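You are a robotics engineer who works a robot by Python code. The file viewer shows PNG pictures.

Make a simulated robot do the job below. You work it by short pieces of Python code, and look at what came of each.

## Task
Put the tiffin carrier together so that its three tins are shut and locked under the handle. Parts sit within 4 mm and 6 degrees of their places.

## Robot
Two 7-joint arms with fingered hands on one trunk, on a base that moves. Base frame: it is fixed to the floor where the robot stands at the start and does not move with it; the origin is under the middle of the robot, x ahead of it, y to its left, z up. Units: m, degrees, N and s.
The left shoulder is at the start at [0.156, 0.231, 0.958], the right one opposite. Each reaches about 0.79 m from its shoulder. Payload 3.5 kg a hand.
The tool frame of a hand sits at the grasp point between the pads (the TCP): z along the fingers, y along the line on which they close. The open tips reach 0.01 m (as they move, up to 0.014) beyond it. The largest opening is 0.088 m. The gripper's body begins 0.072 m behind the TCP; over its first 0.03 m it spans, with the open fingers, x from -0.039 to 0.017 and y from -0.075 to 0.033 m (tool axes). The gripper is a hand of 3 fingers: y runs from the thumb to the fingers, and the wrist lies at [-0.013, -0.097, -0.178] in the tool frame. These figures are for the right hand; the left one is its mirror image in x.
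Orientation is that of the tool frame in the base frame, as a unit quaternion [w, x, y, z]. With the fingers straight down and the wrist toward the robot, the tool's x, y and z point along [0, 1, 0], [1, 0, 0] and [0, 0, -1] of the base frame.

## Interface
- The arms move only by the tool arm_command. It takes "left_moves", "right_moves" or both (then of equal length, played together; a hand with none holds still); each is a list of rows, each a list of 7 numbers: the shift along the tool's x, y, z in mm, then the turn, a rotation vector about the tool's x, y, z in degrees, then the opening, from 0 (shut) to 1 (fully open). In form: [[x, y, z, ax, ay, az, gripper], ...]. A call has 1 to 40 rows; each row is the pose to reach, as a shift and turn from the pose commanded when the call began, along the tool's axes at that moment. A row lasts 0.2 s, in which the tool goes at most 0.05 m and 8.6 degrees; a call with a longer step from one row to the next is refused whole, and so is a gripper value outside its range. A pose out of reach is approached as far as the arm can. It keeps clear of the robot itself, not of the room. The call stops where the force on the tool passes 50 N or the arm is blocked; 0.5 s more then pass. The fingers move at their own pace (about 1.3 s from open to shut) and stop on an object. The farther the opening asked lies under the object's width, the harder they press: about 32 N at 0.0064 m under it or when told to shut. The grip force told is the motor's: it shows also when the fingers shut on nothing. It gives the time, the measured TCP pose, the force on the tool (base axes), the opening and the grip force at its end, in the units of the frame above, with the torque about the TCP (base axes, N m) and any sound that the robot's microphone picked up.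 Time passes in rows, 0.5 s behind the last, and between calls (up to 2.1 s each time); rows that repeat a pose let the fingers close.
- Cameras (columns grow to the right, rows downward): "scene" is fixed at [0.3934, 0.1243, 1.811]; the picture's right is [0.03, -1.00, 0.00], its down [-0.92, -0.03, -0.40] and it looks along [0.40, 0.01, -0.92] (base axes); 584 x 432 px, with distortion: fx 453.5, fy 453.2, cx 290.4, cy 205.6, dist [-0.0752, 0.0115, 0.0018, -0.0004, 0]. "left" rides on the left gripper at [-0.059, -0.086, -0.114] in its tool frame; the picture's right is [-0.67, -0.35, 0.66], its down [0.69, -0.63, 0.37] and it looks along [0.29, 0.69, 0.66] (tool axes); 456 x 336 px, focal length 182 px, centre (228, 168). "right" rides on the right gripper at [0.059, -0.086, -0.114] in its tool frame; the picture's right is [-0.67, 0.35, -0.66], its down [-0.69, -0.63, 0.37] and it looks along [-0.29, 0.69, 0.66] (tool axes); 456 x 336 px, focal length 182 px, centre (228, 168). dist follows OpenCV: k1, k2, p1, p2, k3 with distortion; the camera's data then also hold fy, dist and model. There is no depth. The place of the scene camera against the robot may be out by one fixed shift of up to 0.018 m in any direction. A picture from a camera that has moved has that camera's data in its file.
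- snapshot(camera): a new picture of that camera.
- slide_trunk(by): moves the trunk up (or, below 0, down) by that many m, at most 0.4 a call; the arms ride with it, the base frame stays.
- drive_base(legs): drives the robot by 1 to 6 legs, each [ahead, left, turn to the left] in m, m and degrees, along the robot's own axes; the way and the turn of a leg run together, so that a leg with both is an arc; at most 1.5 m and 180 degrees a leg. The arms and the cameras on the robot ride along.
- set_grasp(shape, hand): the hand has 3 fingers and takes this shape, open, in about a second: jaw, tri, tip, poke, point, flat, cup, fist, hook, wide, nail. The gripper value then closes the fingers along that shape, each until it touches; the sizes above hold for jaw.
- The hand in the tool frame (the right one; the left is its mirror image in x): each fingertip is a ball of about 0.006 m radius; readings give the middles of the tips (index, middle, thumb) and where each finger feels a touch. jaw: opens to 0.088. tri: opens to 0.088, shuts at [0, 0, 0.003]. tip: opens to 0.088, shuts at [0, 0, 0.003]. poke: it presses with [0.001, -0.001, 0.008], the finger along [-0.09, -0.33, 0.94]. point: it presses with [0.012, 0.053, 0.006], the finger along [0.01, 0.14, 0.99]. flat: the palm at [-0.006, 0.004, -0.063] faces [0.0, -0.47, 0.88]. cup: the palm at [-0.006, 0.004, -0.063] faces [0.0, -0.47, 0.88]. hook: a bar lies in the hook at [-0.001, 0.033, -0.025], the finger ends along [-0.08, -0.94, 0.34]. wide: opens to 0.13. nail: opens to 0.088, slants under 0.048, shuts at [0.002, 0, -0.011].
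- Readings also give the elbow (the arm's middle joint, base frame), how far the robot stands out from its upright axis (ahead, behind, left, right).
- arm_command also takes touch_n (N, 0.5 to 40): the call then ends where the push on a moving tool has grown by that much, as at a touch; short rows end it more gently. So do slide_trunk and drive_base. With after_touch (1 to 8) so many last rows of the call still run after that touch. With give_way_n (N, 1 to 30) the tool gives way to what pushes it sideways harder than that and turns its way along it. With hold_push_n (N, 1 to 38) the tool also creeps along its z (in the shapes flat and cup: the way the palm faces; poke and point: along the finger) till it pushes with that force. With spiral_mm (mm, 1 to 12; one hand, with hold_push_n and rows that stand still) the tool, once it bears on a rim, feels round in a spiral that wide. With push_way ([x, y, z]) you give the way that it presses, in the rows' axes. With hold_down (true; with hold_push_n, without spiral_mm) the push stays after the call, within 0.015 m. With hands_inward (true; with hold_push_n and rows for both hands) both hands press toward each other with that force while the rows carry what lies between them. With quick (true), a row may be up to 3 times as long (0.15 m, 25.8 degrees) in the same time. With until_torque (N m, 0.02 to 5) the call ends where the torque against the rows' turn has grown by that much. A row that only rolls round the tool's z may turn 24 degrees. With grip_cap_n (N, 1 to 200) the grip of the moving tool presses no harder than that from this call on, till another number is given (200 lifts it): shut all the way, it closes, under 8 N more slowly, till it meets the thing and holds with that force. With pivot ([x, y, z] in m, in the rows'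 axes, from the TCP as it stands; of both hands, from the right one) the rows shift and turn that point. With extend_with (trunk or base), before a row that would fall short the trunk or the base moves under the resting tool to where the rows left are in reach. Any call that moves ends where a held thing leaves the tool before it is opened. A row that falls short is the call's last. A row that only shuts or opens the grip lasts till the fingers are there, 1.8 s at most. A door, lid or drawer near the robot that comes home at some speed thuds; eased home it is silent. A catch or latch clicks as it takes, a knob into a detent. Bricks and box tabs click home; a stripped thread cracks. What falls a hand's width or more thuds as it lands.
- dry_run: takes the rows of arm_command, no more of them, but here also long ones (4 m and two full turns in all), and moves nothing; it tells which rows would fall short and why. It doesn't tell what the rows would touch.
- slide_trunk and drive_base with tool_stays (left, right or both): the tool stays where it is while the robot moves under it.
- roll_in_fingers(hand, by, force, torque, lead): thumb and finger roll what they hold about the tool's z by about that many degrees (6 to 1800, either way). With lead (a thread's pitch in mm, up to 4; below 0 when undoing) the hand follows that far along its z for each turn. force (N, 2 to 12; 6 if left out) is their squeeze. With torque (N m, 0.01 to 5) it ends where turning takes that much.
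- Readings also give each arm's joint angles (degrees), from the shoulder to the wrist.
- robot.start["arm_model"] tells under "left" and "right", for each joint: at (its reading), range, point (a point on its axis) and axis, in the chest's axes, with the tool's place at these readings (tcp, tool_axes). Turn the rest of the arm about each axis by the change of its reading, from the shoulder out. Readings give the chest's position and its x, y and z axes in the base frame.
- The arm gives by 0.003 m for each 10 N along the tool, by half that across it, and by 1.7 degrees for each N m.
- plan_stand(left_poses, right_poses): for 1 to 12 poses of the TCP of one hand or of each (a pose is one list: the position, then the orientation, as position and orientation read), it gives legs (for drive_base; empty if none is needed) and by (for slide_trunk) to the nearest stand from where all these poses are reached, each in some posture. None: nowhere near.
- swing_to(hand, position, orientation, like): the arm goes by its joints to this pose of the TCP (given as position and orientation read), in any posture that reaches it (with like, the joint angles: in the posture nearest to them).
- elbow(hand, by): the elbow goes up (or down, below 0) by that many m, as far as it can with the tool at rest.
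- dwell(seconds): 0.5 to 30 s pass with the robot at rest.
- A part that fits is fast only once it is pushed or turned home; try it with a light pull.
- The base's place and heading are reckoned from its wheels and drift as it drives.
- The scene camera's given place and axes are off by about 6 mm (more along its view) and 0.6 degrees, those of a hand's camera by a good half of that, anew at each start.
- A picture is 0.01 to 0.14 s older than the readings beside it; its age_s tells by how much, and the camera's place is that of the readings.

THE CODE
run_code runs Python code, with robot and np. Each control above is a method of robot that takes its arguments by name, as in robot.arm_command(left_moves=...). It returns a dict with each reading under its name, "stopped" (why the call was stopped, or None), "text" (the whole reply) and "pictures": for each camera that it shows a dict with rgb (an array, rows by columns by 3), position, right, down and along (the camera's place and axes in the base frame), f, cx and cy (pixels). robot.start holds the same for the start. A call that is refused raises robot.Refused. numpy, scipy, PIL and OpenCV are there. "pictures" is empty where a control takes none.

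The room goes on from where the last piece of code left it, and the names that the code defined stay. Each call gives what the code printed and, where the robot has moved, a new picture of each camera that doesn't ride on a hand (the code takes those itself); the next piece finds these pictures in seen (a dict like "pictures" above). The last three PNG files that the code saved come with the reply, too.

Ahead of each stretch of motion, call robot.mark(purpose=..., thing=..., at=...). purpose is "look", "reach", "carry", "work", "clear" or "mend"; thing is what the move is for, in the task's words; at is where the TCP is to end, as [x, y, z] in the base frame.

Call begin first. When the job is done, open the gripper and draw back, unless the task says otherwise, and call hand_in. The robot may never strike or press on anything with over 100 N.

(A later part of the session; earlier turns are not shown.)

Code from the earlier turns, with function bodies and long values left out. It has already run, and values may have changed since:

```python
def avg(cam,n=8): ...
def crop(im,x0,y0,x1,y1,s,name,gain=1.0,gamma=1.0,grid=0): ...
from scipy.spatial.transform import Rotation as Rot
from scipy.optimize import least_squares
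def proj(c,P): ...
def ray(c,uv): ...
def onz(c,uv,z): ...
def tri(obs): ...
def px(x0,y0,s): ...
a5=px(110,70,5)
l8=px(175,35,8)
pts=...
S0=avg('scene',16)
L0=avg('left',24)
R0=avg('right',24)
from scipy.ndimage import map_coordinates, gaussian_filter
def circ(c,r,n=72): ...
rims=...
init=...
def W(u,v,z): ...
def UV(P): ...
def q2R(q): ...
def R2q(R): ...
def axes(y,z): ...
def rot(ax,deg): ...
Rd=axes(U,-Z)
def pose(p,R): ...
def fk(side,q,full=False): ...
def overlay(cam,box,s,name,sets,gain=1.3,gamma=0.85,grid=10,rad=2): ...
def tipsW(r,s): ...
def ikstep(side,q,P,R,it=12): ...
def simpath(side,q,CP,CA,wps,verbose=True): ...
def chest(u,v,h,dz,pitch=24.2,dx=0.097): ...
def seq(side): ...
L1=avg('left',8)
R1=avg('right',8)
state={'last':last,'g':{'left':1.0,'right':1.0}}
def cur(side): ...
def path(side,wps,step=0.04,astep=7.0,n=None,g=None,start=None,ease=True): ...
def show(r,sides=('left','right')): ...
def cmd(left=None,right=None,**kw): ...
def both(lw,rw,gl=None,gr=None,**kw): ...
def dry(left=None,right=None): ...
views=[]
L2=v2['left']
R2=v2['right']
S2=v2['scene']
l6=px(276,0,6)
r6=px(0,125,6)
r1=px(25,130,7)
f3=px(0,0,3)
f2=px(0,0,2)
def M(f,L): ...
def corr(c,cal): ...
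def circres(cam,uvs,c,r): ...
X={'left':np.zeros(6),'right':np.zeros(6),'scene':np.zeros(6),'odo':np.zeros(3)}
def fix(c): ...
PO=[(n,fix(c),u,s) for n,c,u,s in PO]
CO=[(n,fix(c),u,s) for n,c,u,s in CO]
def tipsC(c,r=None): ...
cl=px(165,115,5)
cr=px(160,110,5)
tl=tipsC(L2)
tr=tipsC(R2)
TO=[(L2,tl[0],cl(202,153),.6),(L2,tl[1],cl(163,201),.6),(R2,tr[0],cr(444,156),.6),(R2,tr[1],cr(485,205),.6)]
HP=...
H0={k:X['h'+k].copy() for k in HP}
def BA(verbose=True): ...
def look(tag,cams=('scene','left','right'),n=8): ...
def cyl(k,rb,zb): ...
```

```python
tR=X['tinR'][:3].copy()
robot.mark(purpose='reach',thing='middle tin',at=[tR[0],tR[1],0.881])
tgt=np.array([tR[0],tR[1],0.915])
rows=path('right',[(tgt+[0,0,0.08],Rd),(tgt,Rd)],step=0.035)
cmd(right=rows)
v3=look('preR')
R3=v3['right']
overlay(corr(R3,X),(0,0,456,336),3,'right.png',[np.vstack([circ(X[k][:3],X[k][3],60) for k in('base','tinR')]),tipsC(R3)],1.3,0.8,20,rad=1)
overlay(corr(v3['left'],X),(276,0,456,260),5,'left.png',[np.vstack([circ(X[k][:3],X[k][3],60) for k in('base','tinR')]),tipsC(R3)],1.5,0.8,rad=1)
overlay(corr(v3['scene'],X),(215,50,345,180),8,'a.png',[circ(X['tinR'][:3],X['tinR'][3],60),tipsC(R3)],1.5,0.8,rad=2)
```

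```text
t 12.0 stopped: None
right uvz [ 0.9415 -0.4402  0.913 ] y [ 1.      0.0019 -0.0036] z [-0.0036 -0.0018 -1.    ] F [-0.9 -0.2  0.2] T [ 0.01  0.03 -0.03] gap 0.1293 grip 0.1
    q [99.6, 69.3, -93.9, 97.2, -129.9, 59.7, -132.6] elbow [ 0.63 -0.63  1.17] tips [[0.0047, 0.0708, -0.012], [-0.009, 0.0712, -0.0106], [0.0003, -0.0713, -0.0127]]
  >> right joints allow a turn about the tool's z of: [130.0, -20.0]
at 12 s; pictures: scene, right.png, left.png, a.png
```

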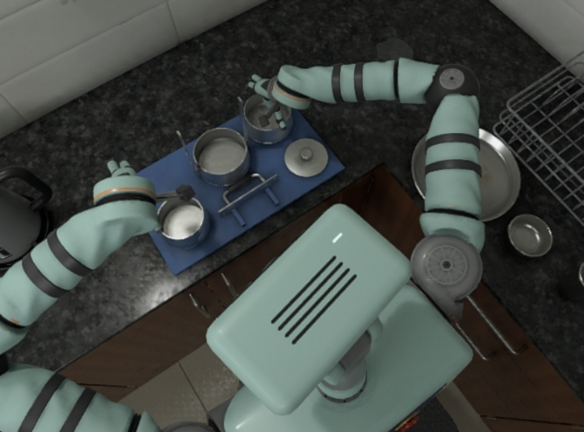

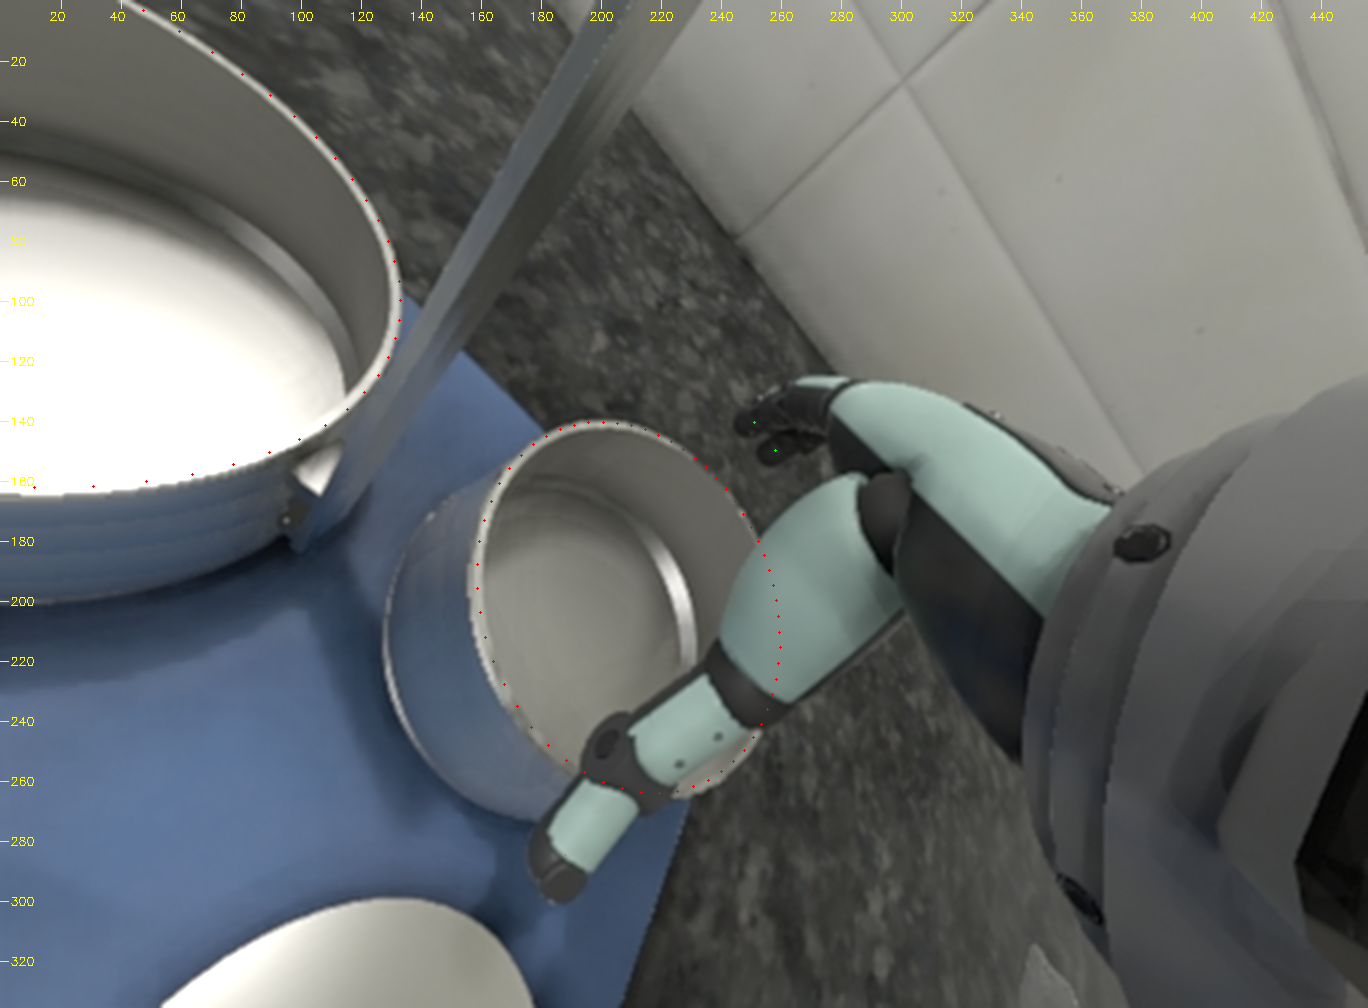

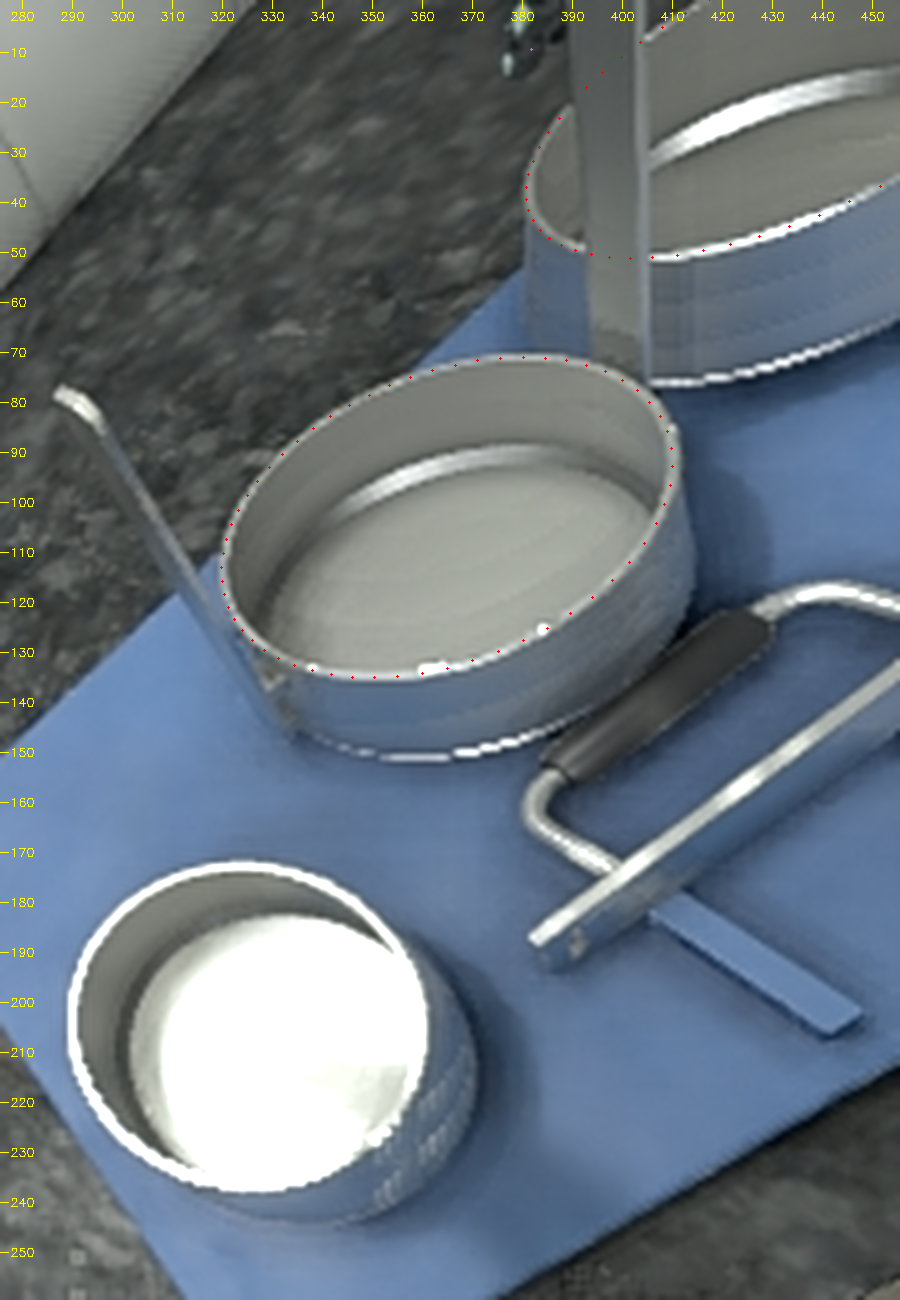

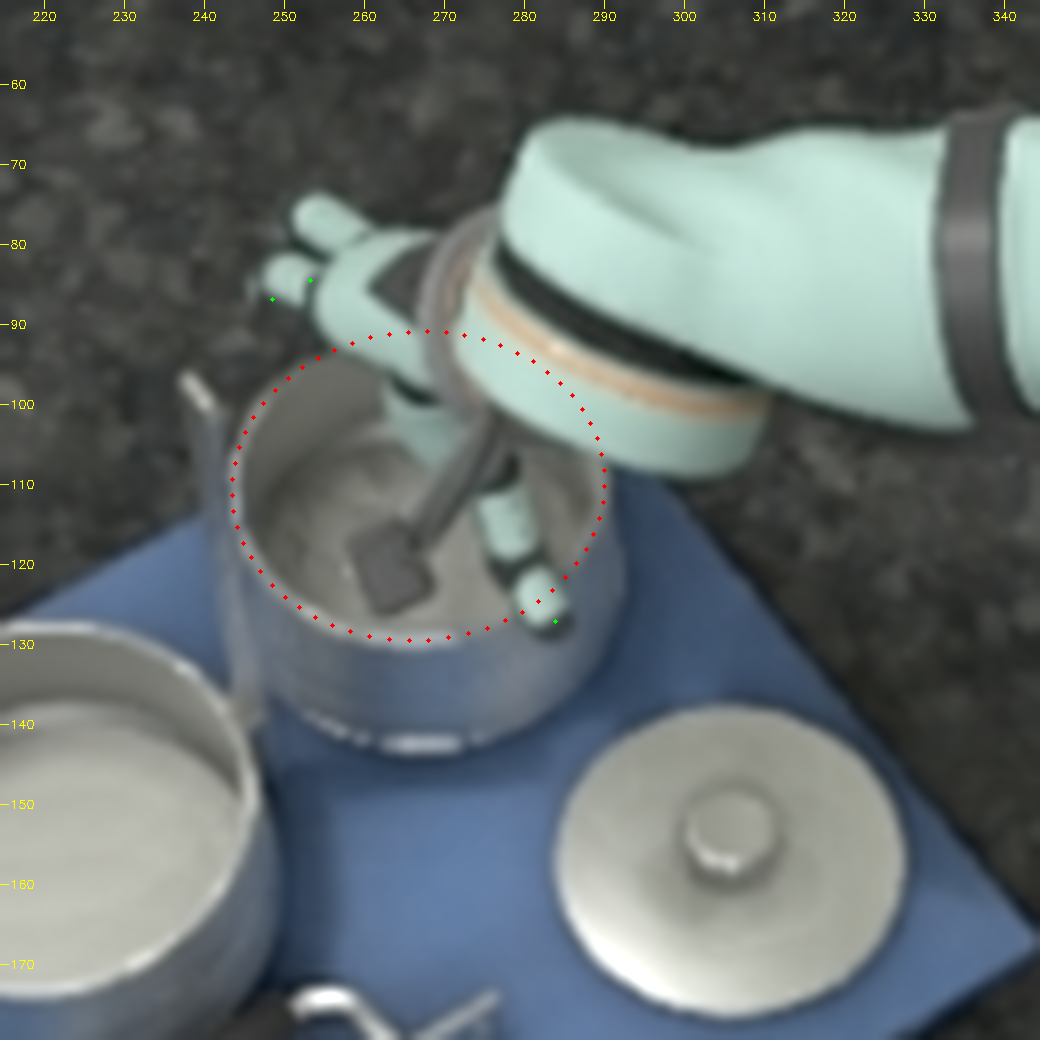

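```python
def ridge(cam,c,r,n=90,w=4.0,minc=12,mask=None):
    C=corr(cam,X);g=cam['rgb'].mean(2);P=proj(C,circ(c,r,n));out=[]
    ok=(circ(c,r,n)-C['position'])@C['along']>0.02
    P2=proj(C,circ(c,r,n)+np.cross([0,0,1],circ(c,r,n)-c)*0.01);T=P2-P;T/=np.linalg.norm(T,axis=1)[:,None];N=np.stack([-T[:,1],T[:,0]],1)
    s=np.arange(-w-3,w+3.01,0.25)
    for p,nn,t,o in zip(P,N,T,ok):
        if not(o and 6<p[0]<g.shape[1]-7 and 6<p[1]<g.shape[0]-7): continue
        if mask is not None and not mask(p): continue
        pr=np.mean([map_coordinates(g,[(p+k*t)[1]+s*nn[1],(p+k*t)[0]+s*nn[0]],order=3,mode='nearest',prefilter=False) for k in(-1,0,1)],0)
        m=np.abs(s)<=w;i=np.where(m)[0][pr[m].argmax()]
        if abs(s[i])>=w: continue
        a=pr[max(0,i-14):i].min();b=pr[i+1:i+15].min()
        if pr[i]-max(a,b)<minc: continue
        hl=(pr[i]+a)/2;hr=(pr[i]+b)/2
        j=i
        while j>0 and pr[j]>hl:j-=1
        k=i
        while k<len(s)-1 and pr[k]>hr:k+=1
        sl=np.interp(hl,pr[j:j+2],s[j:j+2]);sr=np.interp(hr,pr[k-1:k+1][::-1],s[k-1:k+1][::-1])
        out.append(p+nn*(sl+sr)/2)
    return np.array(out)
def fitc(obs,x0,fixz=False,fixr=True,verbose=True):
    x0=np.array(x0,float);free=[0,1]+([] if fixz else [2])+([] if fixr else [3])
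    Cs=[corr(c,X) for c,u in obs]
    def f(y):
        x=x0.copy();x[free]=y;return np.concatenate([circres(C,u,x[:3],x[3]) for C,(c,u) in zip(Cs,obs)])
    s=least_squares(f,x0[free],x_scale=.001,loss='soft_l1',f_scale=.4);x=x0.copy();x[free]=s.x
    if verbose: print('  fit',np.r_[UV(x[:3]),x[3]],'n',len(s.fun),'med',np.round(np.median(np.abs(s.fun)),2))
    return x
def inl(cam,k,uv,thr=1.0):
    x=fitc([(cam,uv)],X[k]);r=circres(corr(cam,X),uv,x[:3],x[3]);return uv[np.abs(r)<thr]
for k in('base','tinR'):
    uv=ridge(R3,X[k][:3],X[k][3]);uv=inl(R3,k,uv);print(k,len(uv));CO.append((k,R3,uv,.5))
BA()
for k,cam in (('tinR',R3),('tinR',R2),('base',R3),('base',R2),('base',L2),('tinL',L2)):
    print(k,cam['side'],end='');fitc([(cam,ridge(cam,X[k][:3],X[k][3]))],X[k],fixz=True)
```

```text
fit [ 0.9142 -0.2927  0.9049  0.06  ] n 35 med 0.05
base 35
  fit [ 0.9445 -0.4424  0.904   0.0551] n 41 med 0.12
tinR 38
left [-0.0003  0.0009 -0.0004 -0.0003  0.0014 -0.0021] sd [0.6 0.7 1.6 2.1 2.1 1.6]
right [ 0.0018  0.0032 -0.0041 -0.0019 -0.0025 -0.0004] sd [0.5 0.7 1.5 1.1 1.1 1.7]
scene [ 0.0008 -0.0051  0.0163 -0.0043 -0.0024  0.0045] sd [4.7 5.  2.6 4.7 4.5 4.1]
odo [-0.0075  0.0033  0.0022] sd [1.7 2.2 3.8]
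plateL [ 0.8004 -0.2154  0.8746] sd [1.5 1.1 2.5]
matBL [ 1.0086 -0.0633  0.8475] sd [1.8 1.8 2. ]
plateR [ 0.8036 -0.3741  0.8745] sd [1.3 1.1 2.5]
upR [ 0.9148 -0.3635  1.0438] sd [1.4 1.1 1.5]
matFL [ 0.7396 -0.063   0.8475] sd [1.3 1.3 2. ]
upL [ 0.9138 -0.2225  1.0439] sd [1.7 1.1 1.5]
matBR [ 1.0084 -0.5237  0.8475] sd [2.2 1.5 2. ]
matFR [ 0.7384 -0.5219  0.8475] sd [2.2 1.6 2. ]
base [ 0.9147 -0.293   0.9046  0.0598] sd [1.3 1.  1.2 0.2]
tinL [ 0.8238 -0.1392  0.9058  0.0497] sd [1.3 1.2 1.8 0.3]
tinR [ 0.9452 -0.4425  0.9035  0.0552] sd [1.4 0.9 1.2 0.3]
lid [ 0.8106 -0.4606  0.8543  0.0522] sd [1.3 0.9 1.5 0.3]
knob [ 0.8101 -0.4613  0.871   0.0127] sd [1.3 1.  2.  0.3]
large: [(('matFL', 'right'), 1.5), (('base', 'right'), 1.9), (('tinL', 'left'), 1.5), (('base', 'right'), 1.8), (('tinR', 'right'), 1.6), (('lid', 'right'), 1.3), (('tip', 'right'), 2.8), (('tip', 'right'), 2.0), (('right', 'prior'), 1.4)] rms 0.5287392965197502
tinR right  fit [ 0.945  -0.4426  0.9035  0.0552] n 40 med 0.18
tinR right  fit [ 0.9455 -0.4418  0.9035  0.0552] n 80 med 0.17
base right  fit [ 0.9146 -0.2929  0.9046  0.0598] n 34 med 0.06
base right  fit [ 0.915  -0.2924  0.9046  0.0598] n 37 med 0.04
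base left  fit [ 0.9147 -0.2934  0.9046  0.0598] n 86 med 0.19
tinL left  fit [ 0.8241 -0.1394  0.9058  0.0497] n 69 med 0.24
at 12 s; pictures: none, as the robot has not moved
```

```python
tgt=W(.9450,-.4414,.883)
rows=path('right',[(np.r_[tgt[:2],.905],Rd),(tgt,Rd)],step=0.008,ease=False)
r=cmd(right=rows,touch_n=4)
if not r['stopped']:
    r=cmd(right=[[0,0,0,0,0,0,0.7]],grip_cap_n=18)
v4=look('graspR',('right','left'))
R4=v4['right']
overlay(corr(R4,X),(100,80,330,320),5,'right.png',[np.vstack([circ(X[k][:3],X[k][3],60) for k in('base','tinR')]),tipsC(R4)],1.3,0.8,20,rad=1)
```

```text
t 13.7 stopped: stopped in row 4 (right hand): the force on the tool changed by as much as was asked; the commanded pose now lies on the row's line, as far along as the tool got
right uvz [ 0.9466 -0.4424  0.8962] y [ 1.     -0.0053  0.0071] z [ 0.0071  0.0036 -1.    ] F [ 0.  -0.3  3. ] T [0.   0.09 0.01] gap 0.1296 grip 0.1
    q [97.3, 67.9, -94.0, 95.5, -131.8, 57.7, -130.4] elbow [ 0.63 -0.63  1.17] tips [[0.0047, 0.0708, -0.012], [-0.009, 0.0712, -0.0106], [0.0003, -0.0713, -0.0127]]
  >> right_touch: [-, -, [0.0013, -0.0591, -0.0134]]
  >> right joints allow a turn about the tool's z of: [120.0, -20.0]
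  >> stopped in row 4 (right hand): the force on the tool changed by as much as was asked; the commanded pose now lies on the row's line, as far along as the tool got
at 14 s; pictures: scene, right.png
```

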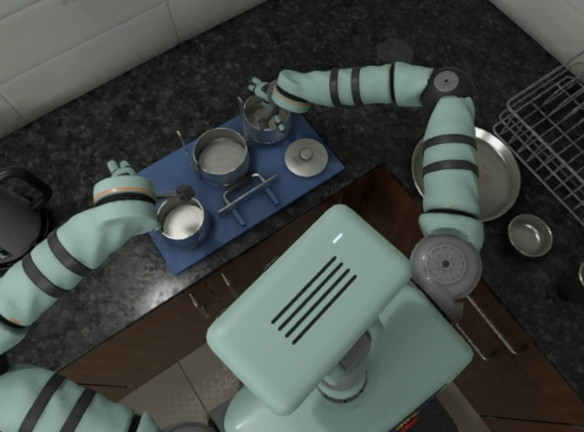

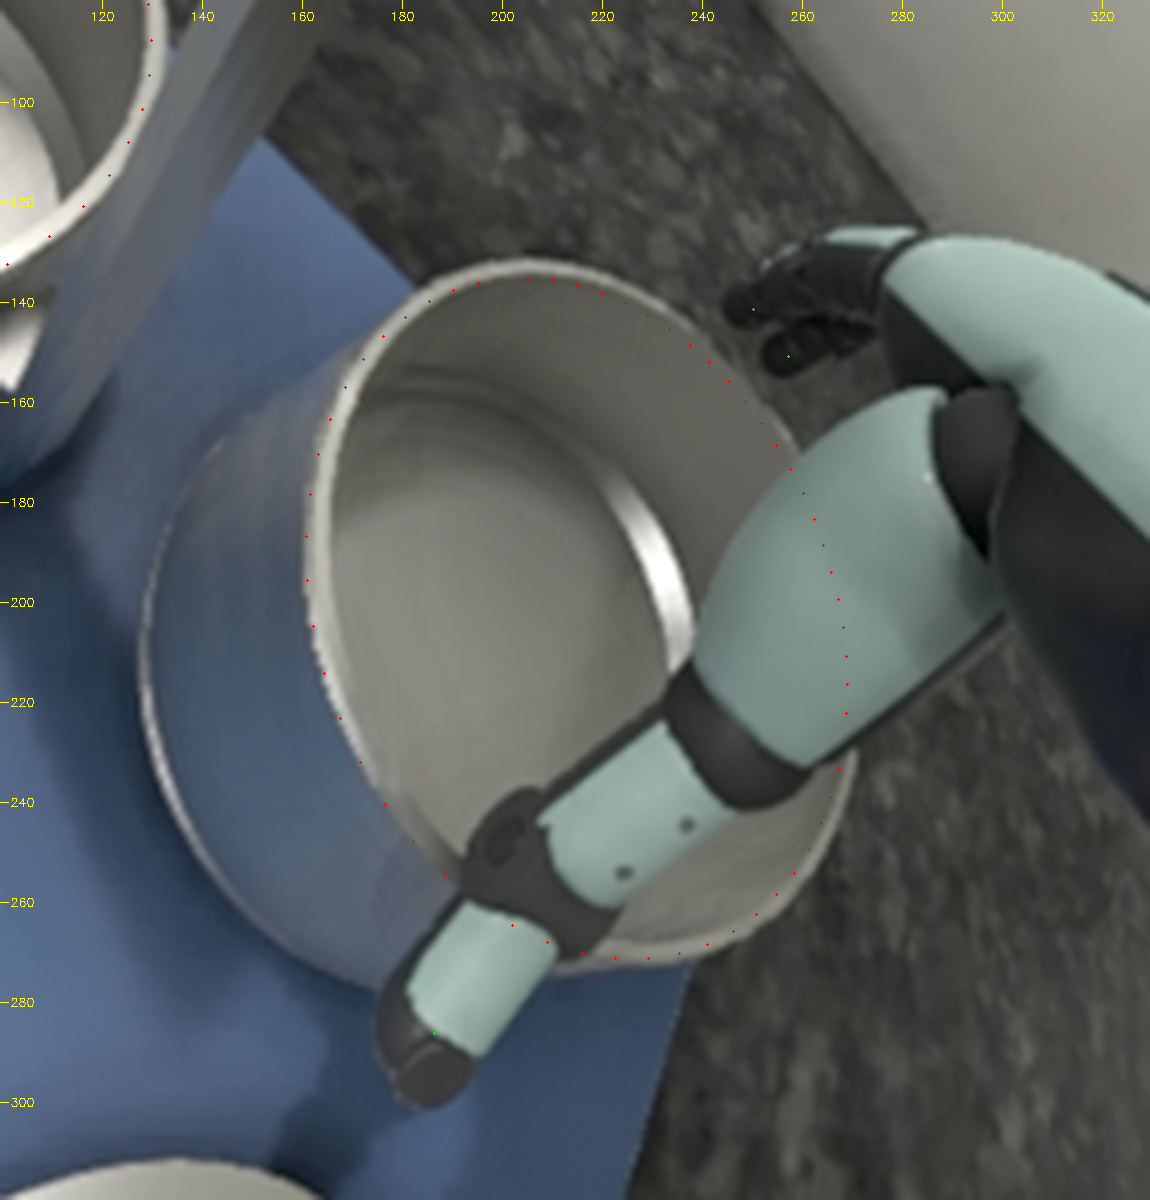

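```python
def fit3(cam,uv,x0,r,tilt=True,verbose=True):
    C=corr(cam,X)
    def f(y):
        Rt=Rot.from_rotvec([y[3],y[4],0]).as_matrix() if tilt else np.eye(3)
        D=dict(C);D['position']=Rt.T@(C['position']-y[:3])
        for k in('right','down','along'):D[k]=Rt.T@C[k]
        return np.r_[circres(D,uv,np.zeros(3),r),y[3:]/(0.2 if tilt else .01)]
    s=least_squares(f,np.r_[x0[:3],0,0],x_scale=[.001]*3+[.01]*2,loss='soft_l1',f_scale=.4)
    n=Rot.from_rotvec([s.x[3],s.x[4],0]).apply([0,0,1])
    p,R=cam['tcp']
    if verbose: print('  uvz',UV(s.x[:3]),'normal',UV(n),'tool',R.T@(s.x[:3]-p),'n',len(uv),'med',np.round(np.median(np.abs(s.fun)),2))
    return s.x[:3],n
for cam in (R3,R4):
    for k in('tinR','base'):
        uv=ridge(cam,X[k][:3],X[k][3],w=5,n=140,mask=(lambda p:not(p[1]>240 and p[0]<222 and p[0]>185) and not(p[0]>256 and 165<p[1]<232)))
        print(k);fit3(cam,uv,X[k],X[k][3],tilt=False);fit3(cam,uv,X[k],X[k][3])
print(R4['position'],R4['tcp'][1].T@(R4['position']-R4['tcp'][0]),R3['tcp'][1].T@(R3['position']-R3['tcp'][0]))
Lc=v4['left'];print(Lc['position'],L2['position'])
overlay(corr(Lc,X),(360,0,456,90),10,'left.png',[np.vstack([circ(X[k][:3],X[k][3],60) for k in('base','tinR')]),tipsC(R4)],1.6,0.7,rad=2)
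S4=avg('scene');S4['side']='scene'
overlay(corr(S4,X),(235,65,315,150),12,'a.png',[circ(X['tinR'][:3],X['tinR'][3],60),tipsC(R4)],1.5,0.8,rad=2)
```

```text
tinR
  uvz [ 0.9447 -0.4426  0.9038] normal [0. 0. 1.] tool [-0.0023  0.0032  0.0091] n 63 med 0.18
  uvz [ 0.9436 -0.4427  0.9042] normal [-0.0102 -0.0276  0.9996] tool [-0.0025  0.0021  0.0088] n 63 med 0.14
base
  uvz [ 0.9142 -0.293   0.905 ] normal [0. 0. 1.] tool [ 0.1473 -0.027   0.0078] n 53 med 0.04
  uvz [ 0.9137 -0.2932  0.9054] normal [-0.0022  0.0054  1.    ] tool [ 0.1471 -0.0275  0.0074] n 53 med 0.04
tinR
  uvz [ 0.9459 -0.4424  0.9063] normal [0. 0. 1.] tool [ 0.     -0.0007 -0.0101] n 79 med 0.16
  uvz [ 0.9457 -0.4426  0.9062] normal [-0.018  -0.0015  0.9998] tool [-0.0002 -0.0008 -0.01  ] n 79 med 0.24
base
  uvz [ 0.9141 -0.2932  0.9076] normal [0. 0. 1.] tool [ 0.149  -0.0333 -0.0111] n 46 med 0.06
  uvz [ 0.9137 -0.2933  0.9075] normal [-0.0071  0.0093  0.9999] tool [ 0.1489 -0.0336 -0.011 ] n 46 med 0.06
[0.9193 0.2001 1.0088] [ 0.0593 -0.0868 -0.113 ] [ 0.0584 -0.0875 -0.1116]
[0.6705 0.2928 1.2051] [0.6704 0.2928 1.2048]
at 14 s; pictures: left.png, a.png
```

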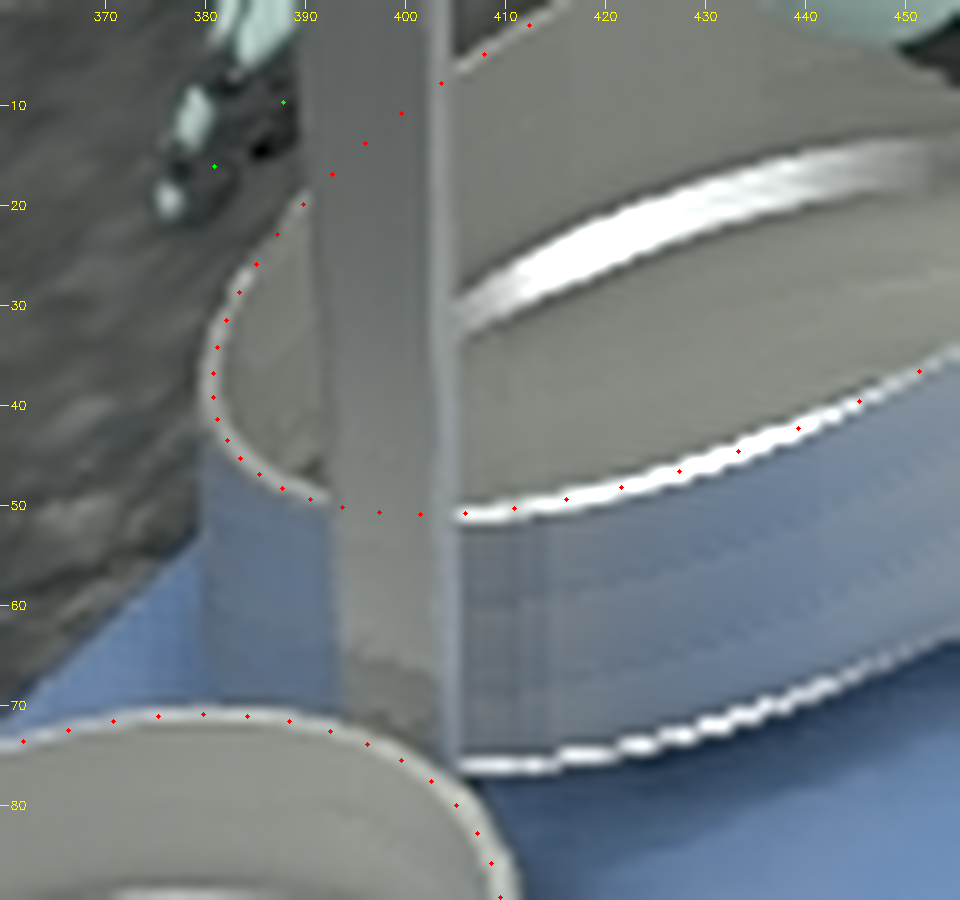

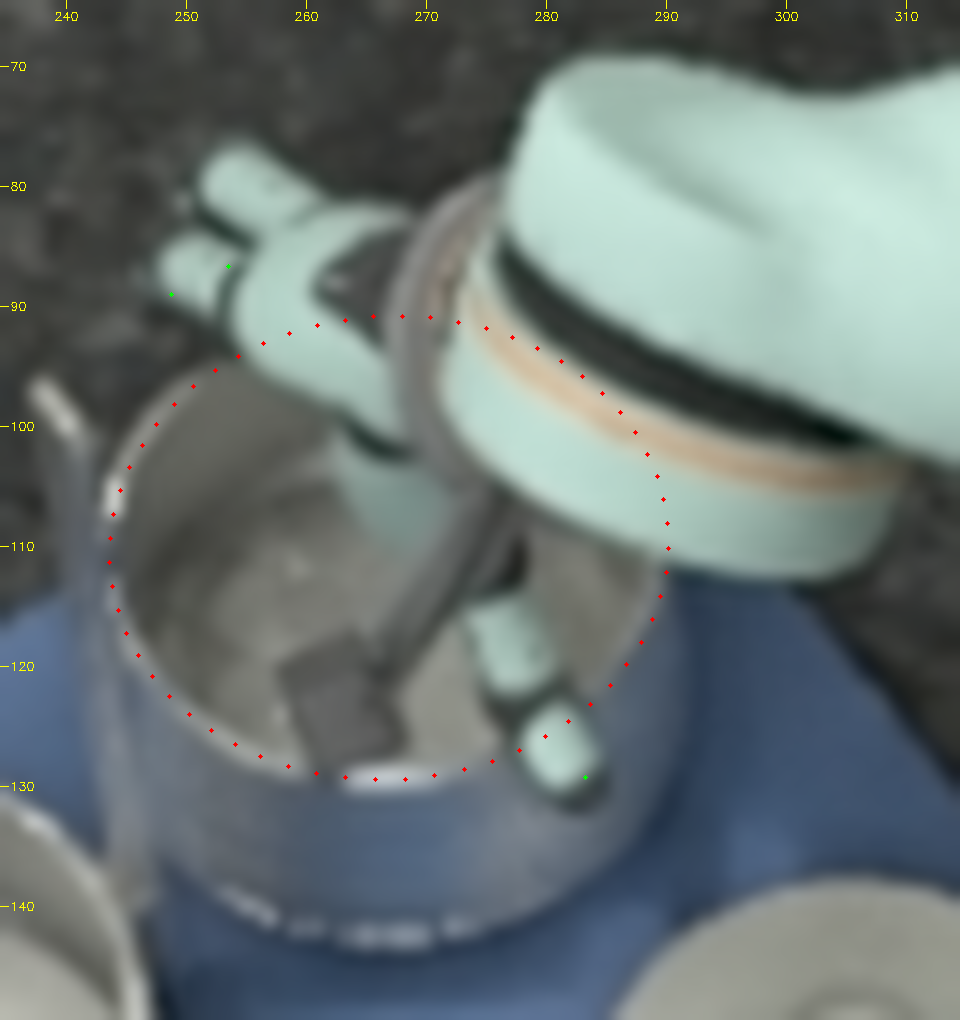

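```python
robot.mark(purpose='mend',thing='middle tin',at=W(.8878,-.4414,.886).tolist())
p,R=cur('right')
rows=path('right',[(p+[0,0,0.02],Rd),(W(.8878,-.4414,.932),Rd)],step=0.025,ease=False)
cmd(right=rows)
state['last']=robot.set_grasp(shape='jaw',hand='right');state['g']['right']=1.0
robot.mark(purpose='reach',thing='middle tin',at=W(.8878,-.4414,.886).tolist())
v5=look('preR2',('right',));R5=v5['right']
uv=ridge(R5,X['tinR'][:3],X['tinR'][3],w=5,n=140)
c,n=fit3(R5,uv,X['tinR'],X['tinR'][3],tilt=False)
uv=ridge(R5,X['base'][:3],X['base'][3],w=5,n=140)
fit3(R5,uv,X['base'],X['base'][3],tilt=False)
show(state['last'],['right'])
overlay(corr(R5,X),(0,0,456,336),3,'right.png',[np.vstack([circ(X[k][:3],X[k][3],60) for k in('base','tinR')]),tipsC(R5)],1.3,0.8,20,rad=1)
```

```text
t 14.9 stopped: None
right uvz [ 0.889  -0.4427  0.9303] y [1.     0.0037 0.    ] z [ 0.  0. -1.] F [ 0.2 -0.3 -0.2] T [-0.02  0.04  0.  ] gap 0.1296 grip 0.1
    q [101.6, 77.3, -93.8, 111.2, -133.9, 64.3, -128.1] elbow [ 0.6  -0.66  1.19] tips [[0.0047, 0.0708, -0.012], [-0.009, 0.0712, -0.0106], [0.0009, -0.0711, -0.0127]]
  >> right joints allow a turn about the tool's z of: [340.0, -30.0]
  uvz [ 0.947  -0.443   0.9037] normal [0. 0. 1.] tool [-0.0006  0.0575  0.0262] n 80 med 0.19
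  uvz [ 0.9155 -0.2938  0.9047] normal [0. 0. 1.] tool [0.1488 0.0265 0.0253] n 88 med 0.04
t 15.8 stopped: None
right uvz [ 0.8896 -0.4427  0.93  ] y [ 1.      0.0037 -0.0027] z [-0.0027  0.0009 -1.    ] F [ 0.3 -1.2 -0.4] T [-0.02  0.    0.01] gap 0.0852 grip 0.0
    q [101.6, 77.3, -93.8, 111.1, -133.7, 64.4, -128.4] elbow [ 0.6  -0.66  1.19] tips [[0.0044, 0.0501, 0.0023], [-0.009, 0.0523, 0.0034], [0.0004, -0.0525, 0.0008]]
at 16 s; pictures: scene, right.png
```

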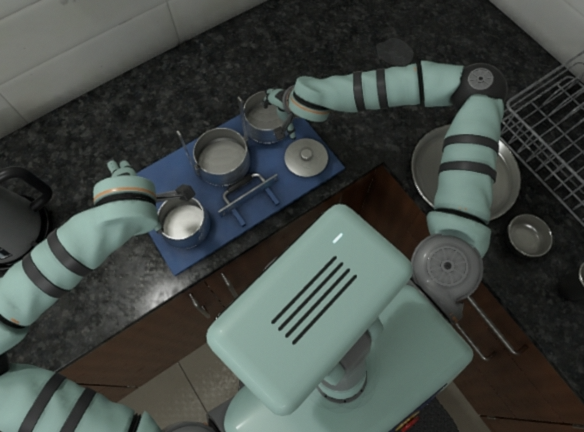

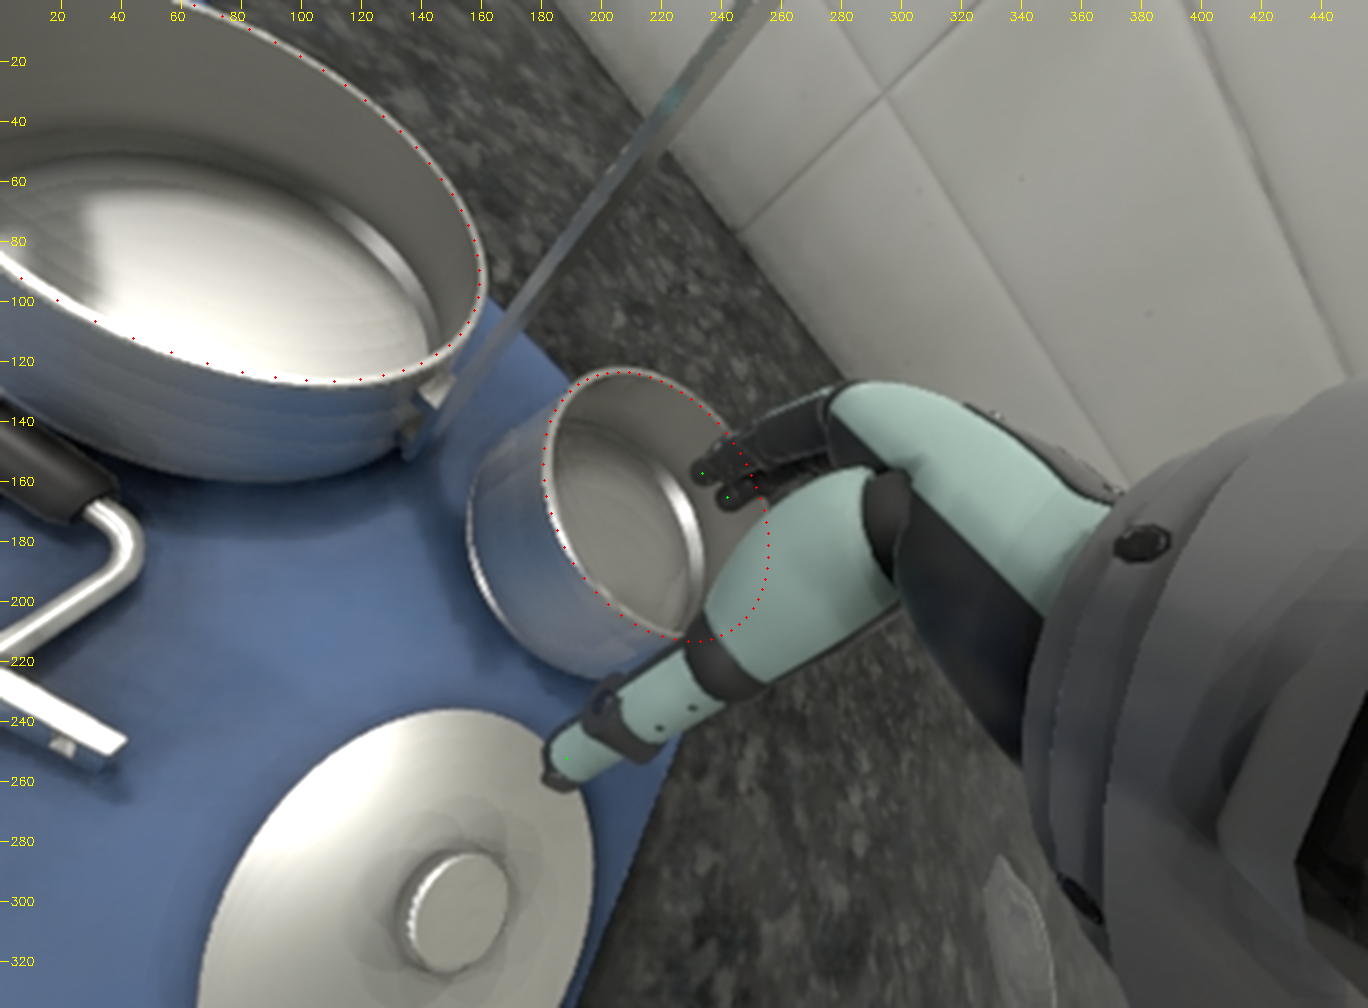

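```python
rows=[[0,0,6,0,0,0,.8],[0,0,16,0,0,0,.65],[0,0,28,0,0,0,.5],[0,0,38,0,0,0,.4],[0,0,43,0,0,0,.3],[0,0,45,0,0,0,.25]]
r=cmd(right=rows,touch_n=5)
if not r['stopped']:
    r=cmd(right=[[0,0,0,0,0,0,0.0]],grip_cap_n=200)
v6=look('graspR2',('right',));R6=v6['right']
uv=ridge(R6,X['tinR'][:3],X['tinR'][3],w=5,n=140)
c,n=fit3(R6,uv,X['tinR'],X['tinR'][3])
overlay(corr(R6,X),(130,60,330,260),6,'right.png',[circ(X['tinR'][:3],X['tinR'][3],60),tipsC(R6)],1.3,0.8,20,rad=1)
```

```text
t 18.2 stopped: None
right uvz [ 0.8878 -0.4422  0.8855] y [ 1.      0.0037 -0.0027] z [-0.0027  0.0009 -1.    ] F [ 0.4  0.3 -0.4] T [-0.01 -0.01  0.01] gap 0.0241 grip 7.3
    q [96.1, 74.9, -94.7, 110.8, -140.3, 61.3, -122.2] elbow [ 0.61 -0.66  1.17] tips [[0.005, 0.0139, 0.0015], [-0.0091, 0.0175, 0.0033], [0.0018, -0.0139, 0.0006]]
  >> right joints allow a turn about the tool's z of: [340.0, -30.0]
t 19.9 stopped: None
right uvz [ 0.8878 -0.4422  0.8855] y [ 1.      0.0037 -0.0009] z [-0.0009  0.0018 -1.    ] F [ 0.2  0.5 -0.4] T [ 0.04 -0.03  0.  ] gap 0.0 grip 31.8
    q [96.1, 74.9, -94.7, 110.9, -140.3, 61.3, -122.2] elbow [ 0.61 -0.66  1.17] tips [[0.0052, 0.0026, 0.0039], [-0.0112, 0.0047, 0.0011], [0.0001, -0.0064, 0.0028]]
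  >> left_mean force: [0.04, 0.03, 0.0]
  >> right_mean force: [0.04, 0.02, 0.03]
  >> right_touch: [[0.0055, 0.0008, 0.0029], [-0.0115, 0.0005, 0.0015], [0.0002, -0.0028, 0.0019]]
  >> right joints allow a turn about the tool's z of: [340.0, -30.0]
  uvz [ 0.9525 -0.4423  0.8992] normal [-0.024  -0.0298  0.9993] tool [-0.0003  0.0647 -0.0137] n 58 med 0.08
at 20 s; pictures: scene, right.png
```

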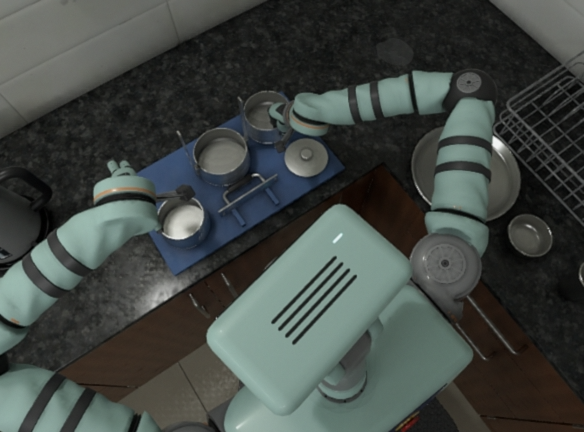

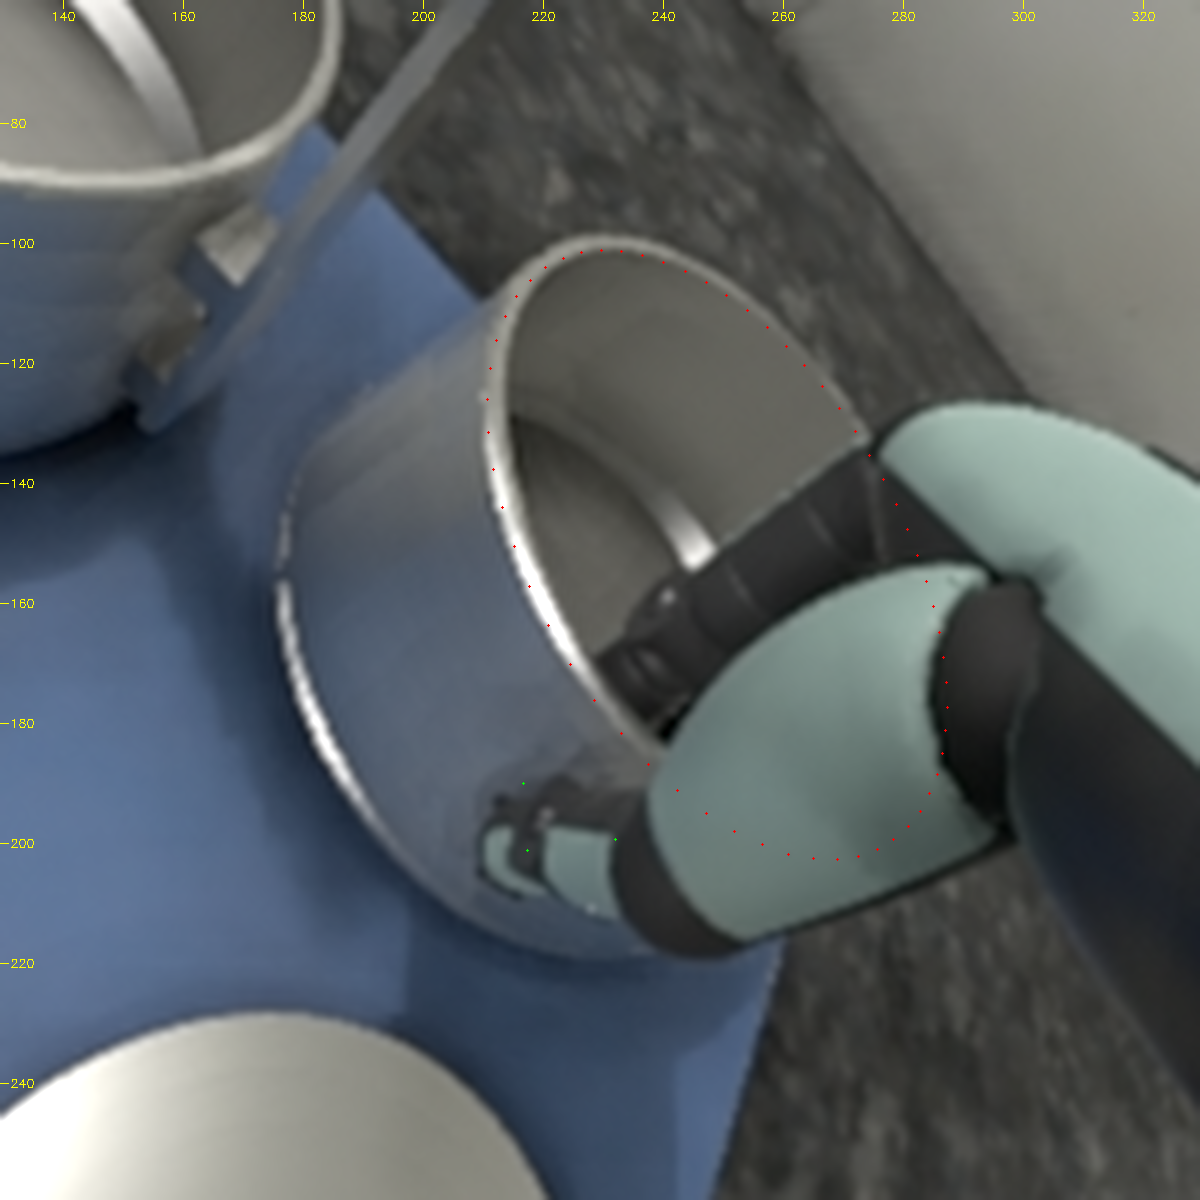

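```python
robot.mark(purpose='carry',thing='middle tin',at=W(.858,-.293,.937).tolist())
rows=[[0,0,-z,0,0,0,0] for z in (3,10,22,38,52,60)]
r=cmd(right=rows)
v7=look('liftR');R7=v7['right']
ct=X['tinR'][:3]+[0,0,.06]
overlay(corr(R7,X),(130,60,330,260),6,'right.png',[circ(ct,X['tinR'][3],60),circ(ct-[0,0,.0495],.0615,60)],1.3,0.8,20,rad=1)
overlay(corr(v7['scene'],X),(215,50,345,180),8,'a.png',[circ(ct,X['tinR'][3],60),circ(ct-[0,0,.0495],.0615,60)],1.5,0.8,rad=2)
overlay(corr(v7['left'],X),(330,0,456,110),8,'left.png',[circ(ct,X['tinR'][3],60),circ(ct-[0,0,.0495],.0615,60)],1.5,0.8,rad=2)
```

```text
t 21.5 stopped: None
right uvz [ 0.8873 -0.4432  0.9468] y [ 1.      0.0037 -0.0036] z [-0.0036  0.0027 -1.    ] F [-0.2  0.3 -1.1] T [0.01 0.04 0.03] gap 0.0 grip 31.4
    q [103.0, 78.0, -92.7, 111.6, -132.0, 66.4, -130.4] elbow [ 0.6  -0.66  1.2 ] tips [[0.0052, 0.0026, 0.0039], [-0.0095, 0.0049, 0.0029], [0.0001, -0.0064, 0.0028]]
  >> right_touch: [[0.0059, 0.0004, 0.0026], [-0.0109, 0.0018, 0.0022], [0.0008, -0.0031, 0.0023]]
  >> right joints allow a turn about the tool's z of: [340.0, -30.0]
at 21 s; pictures: scene, right.png, a.png, left.png
```

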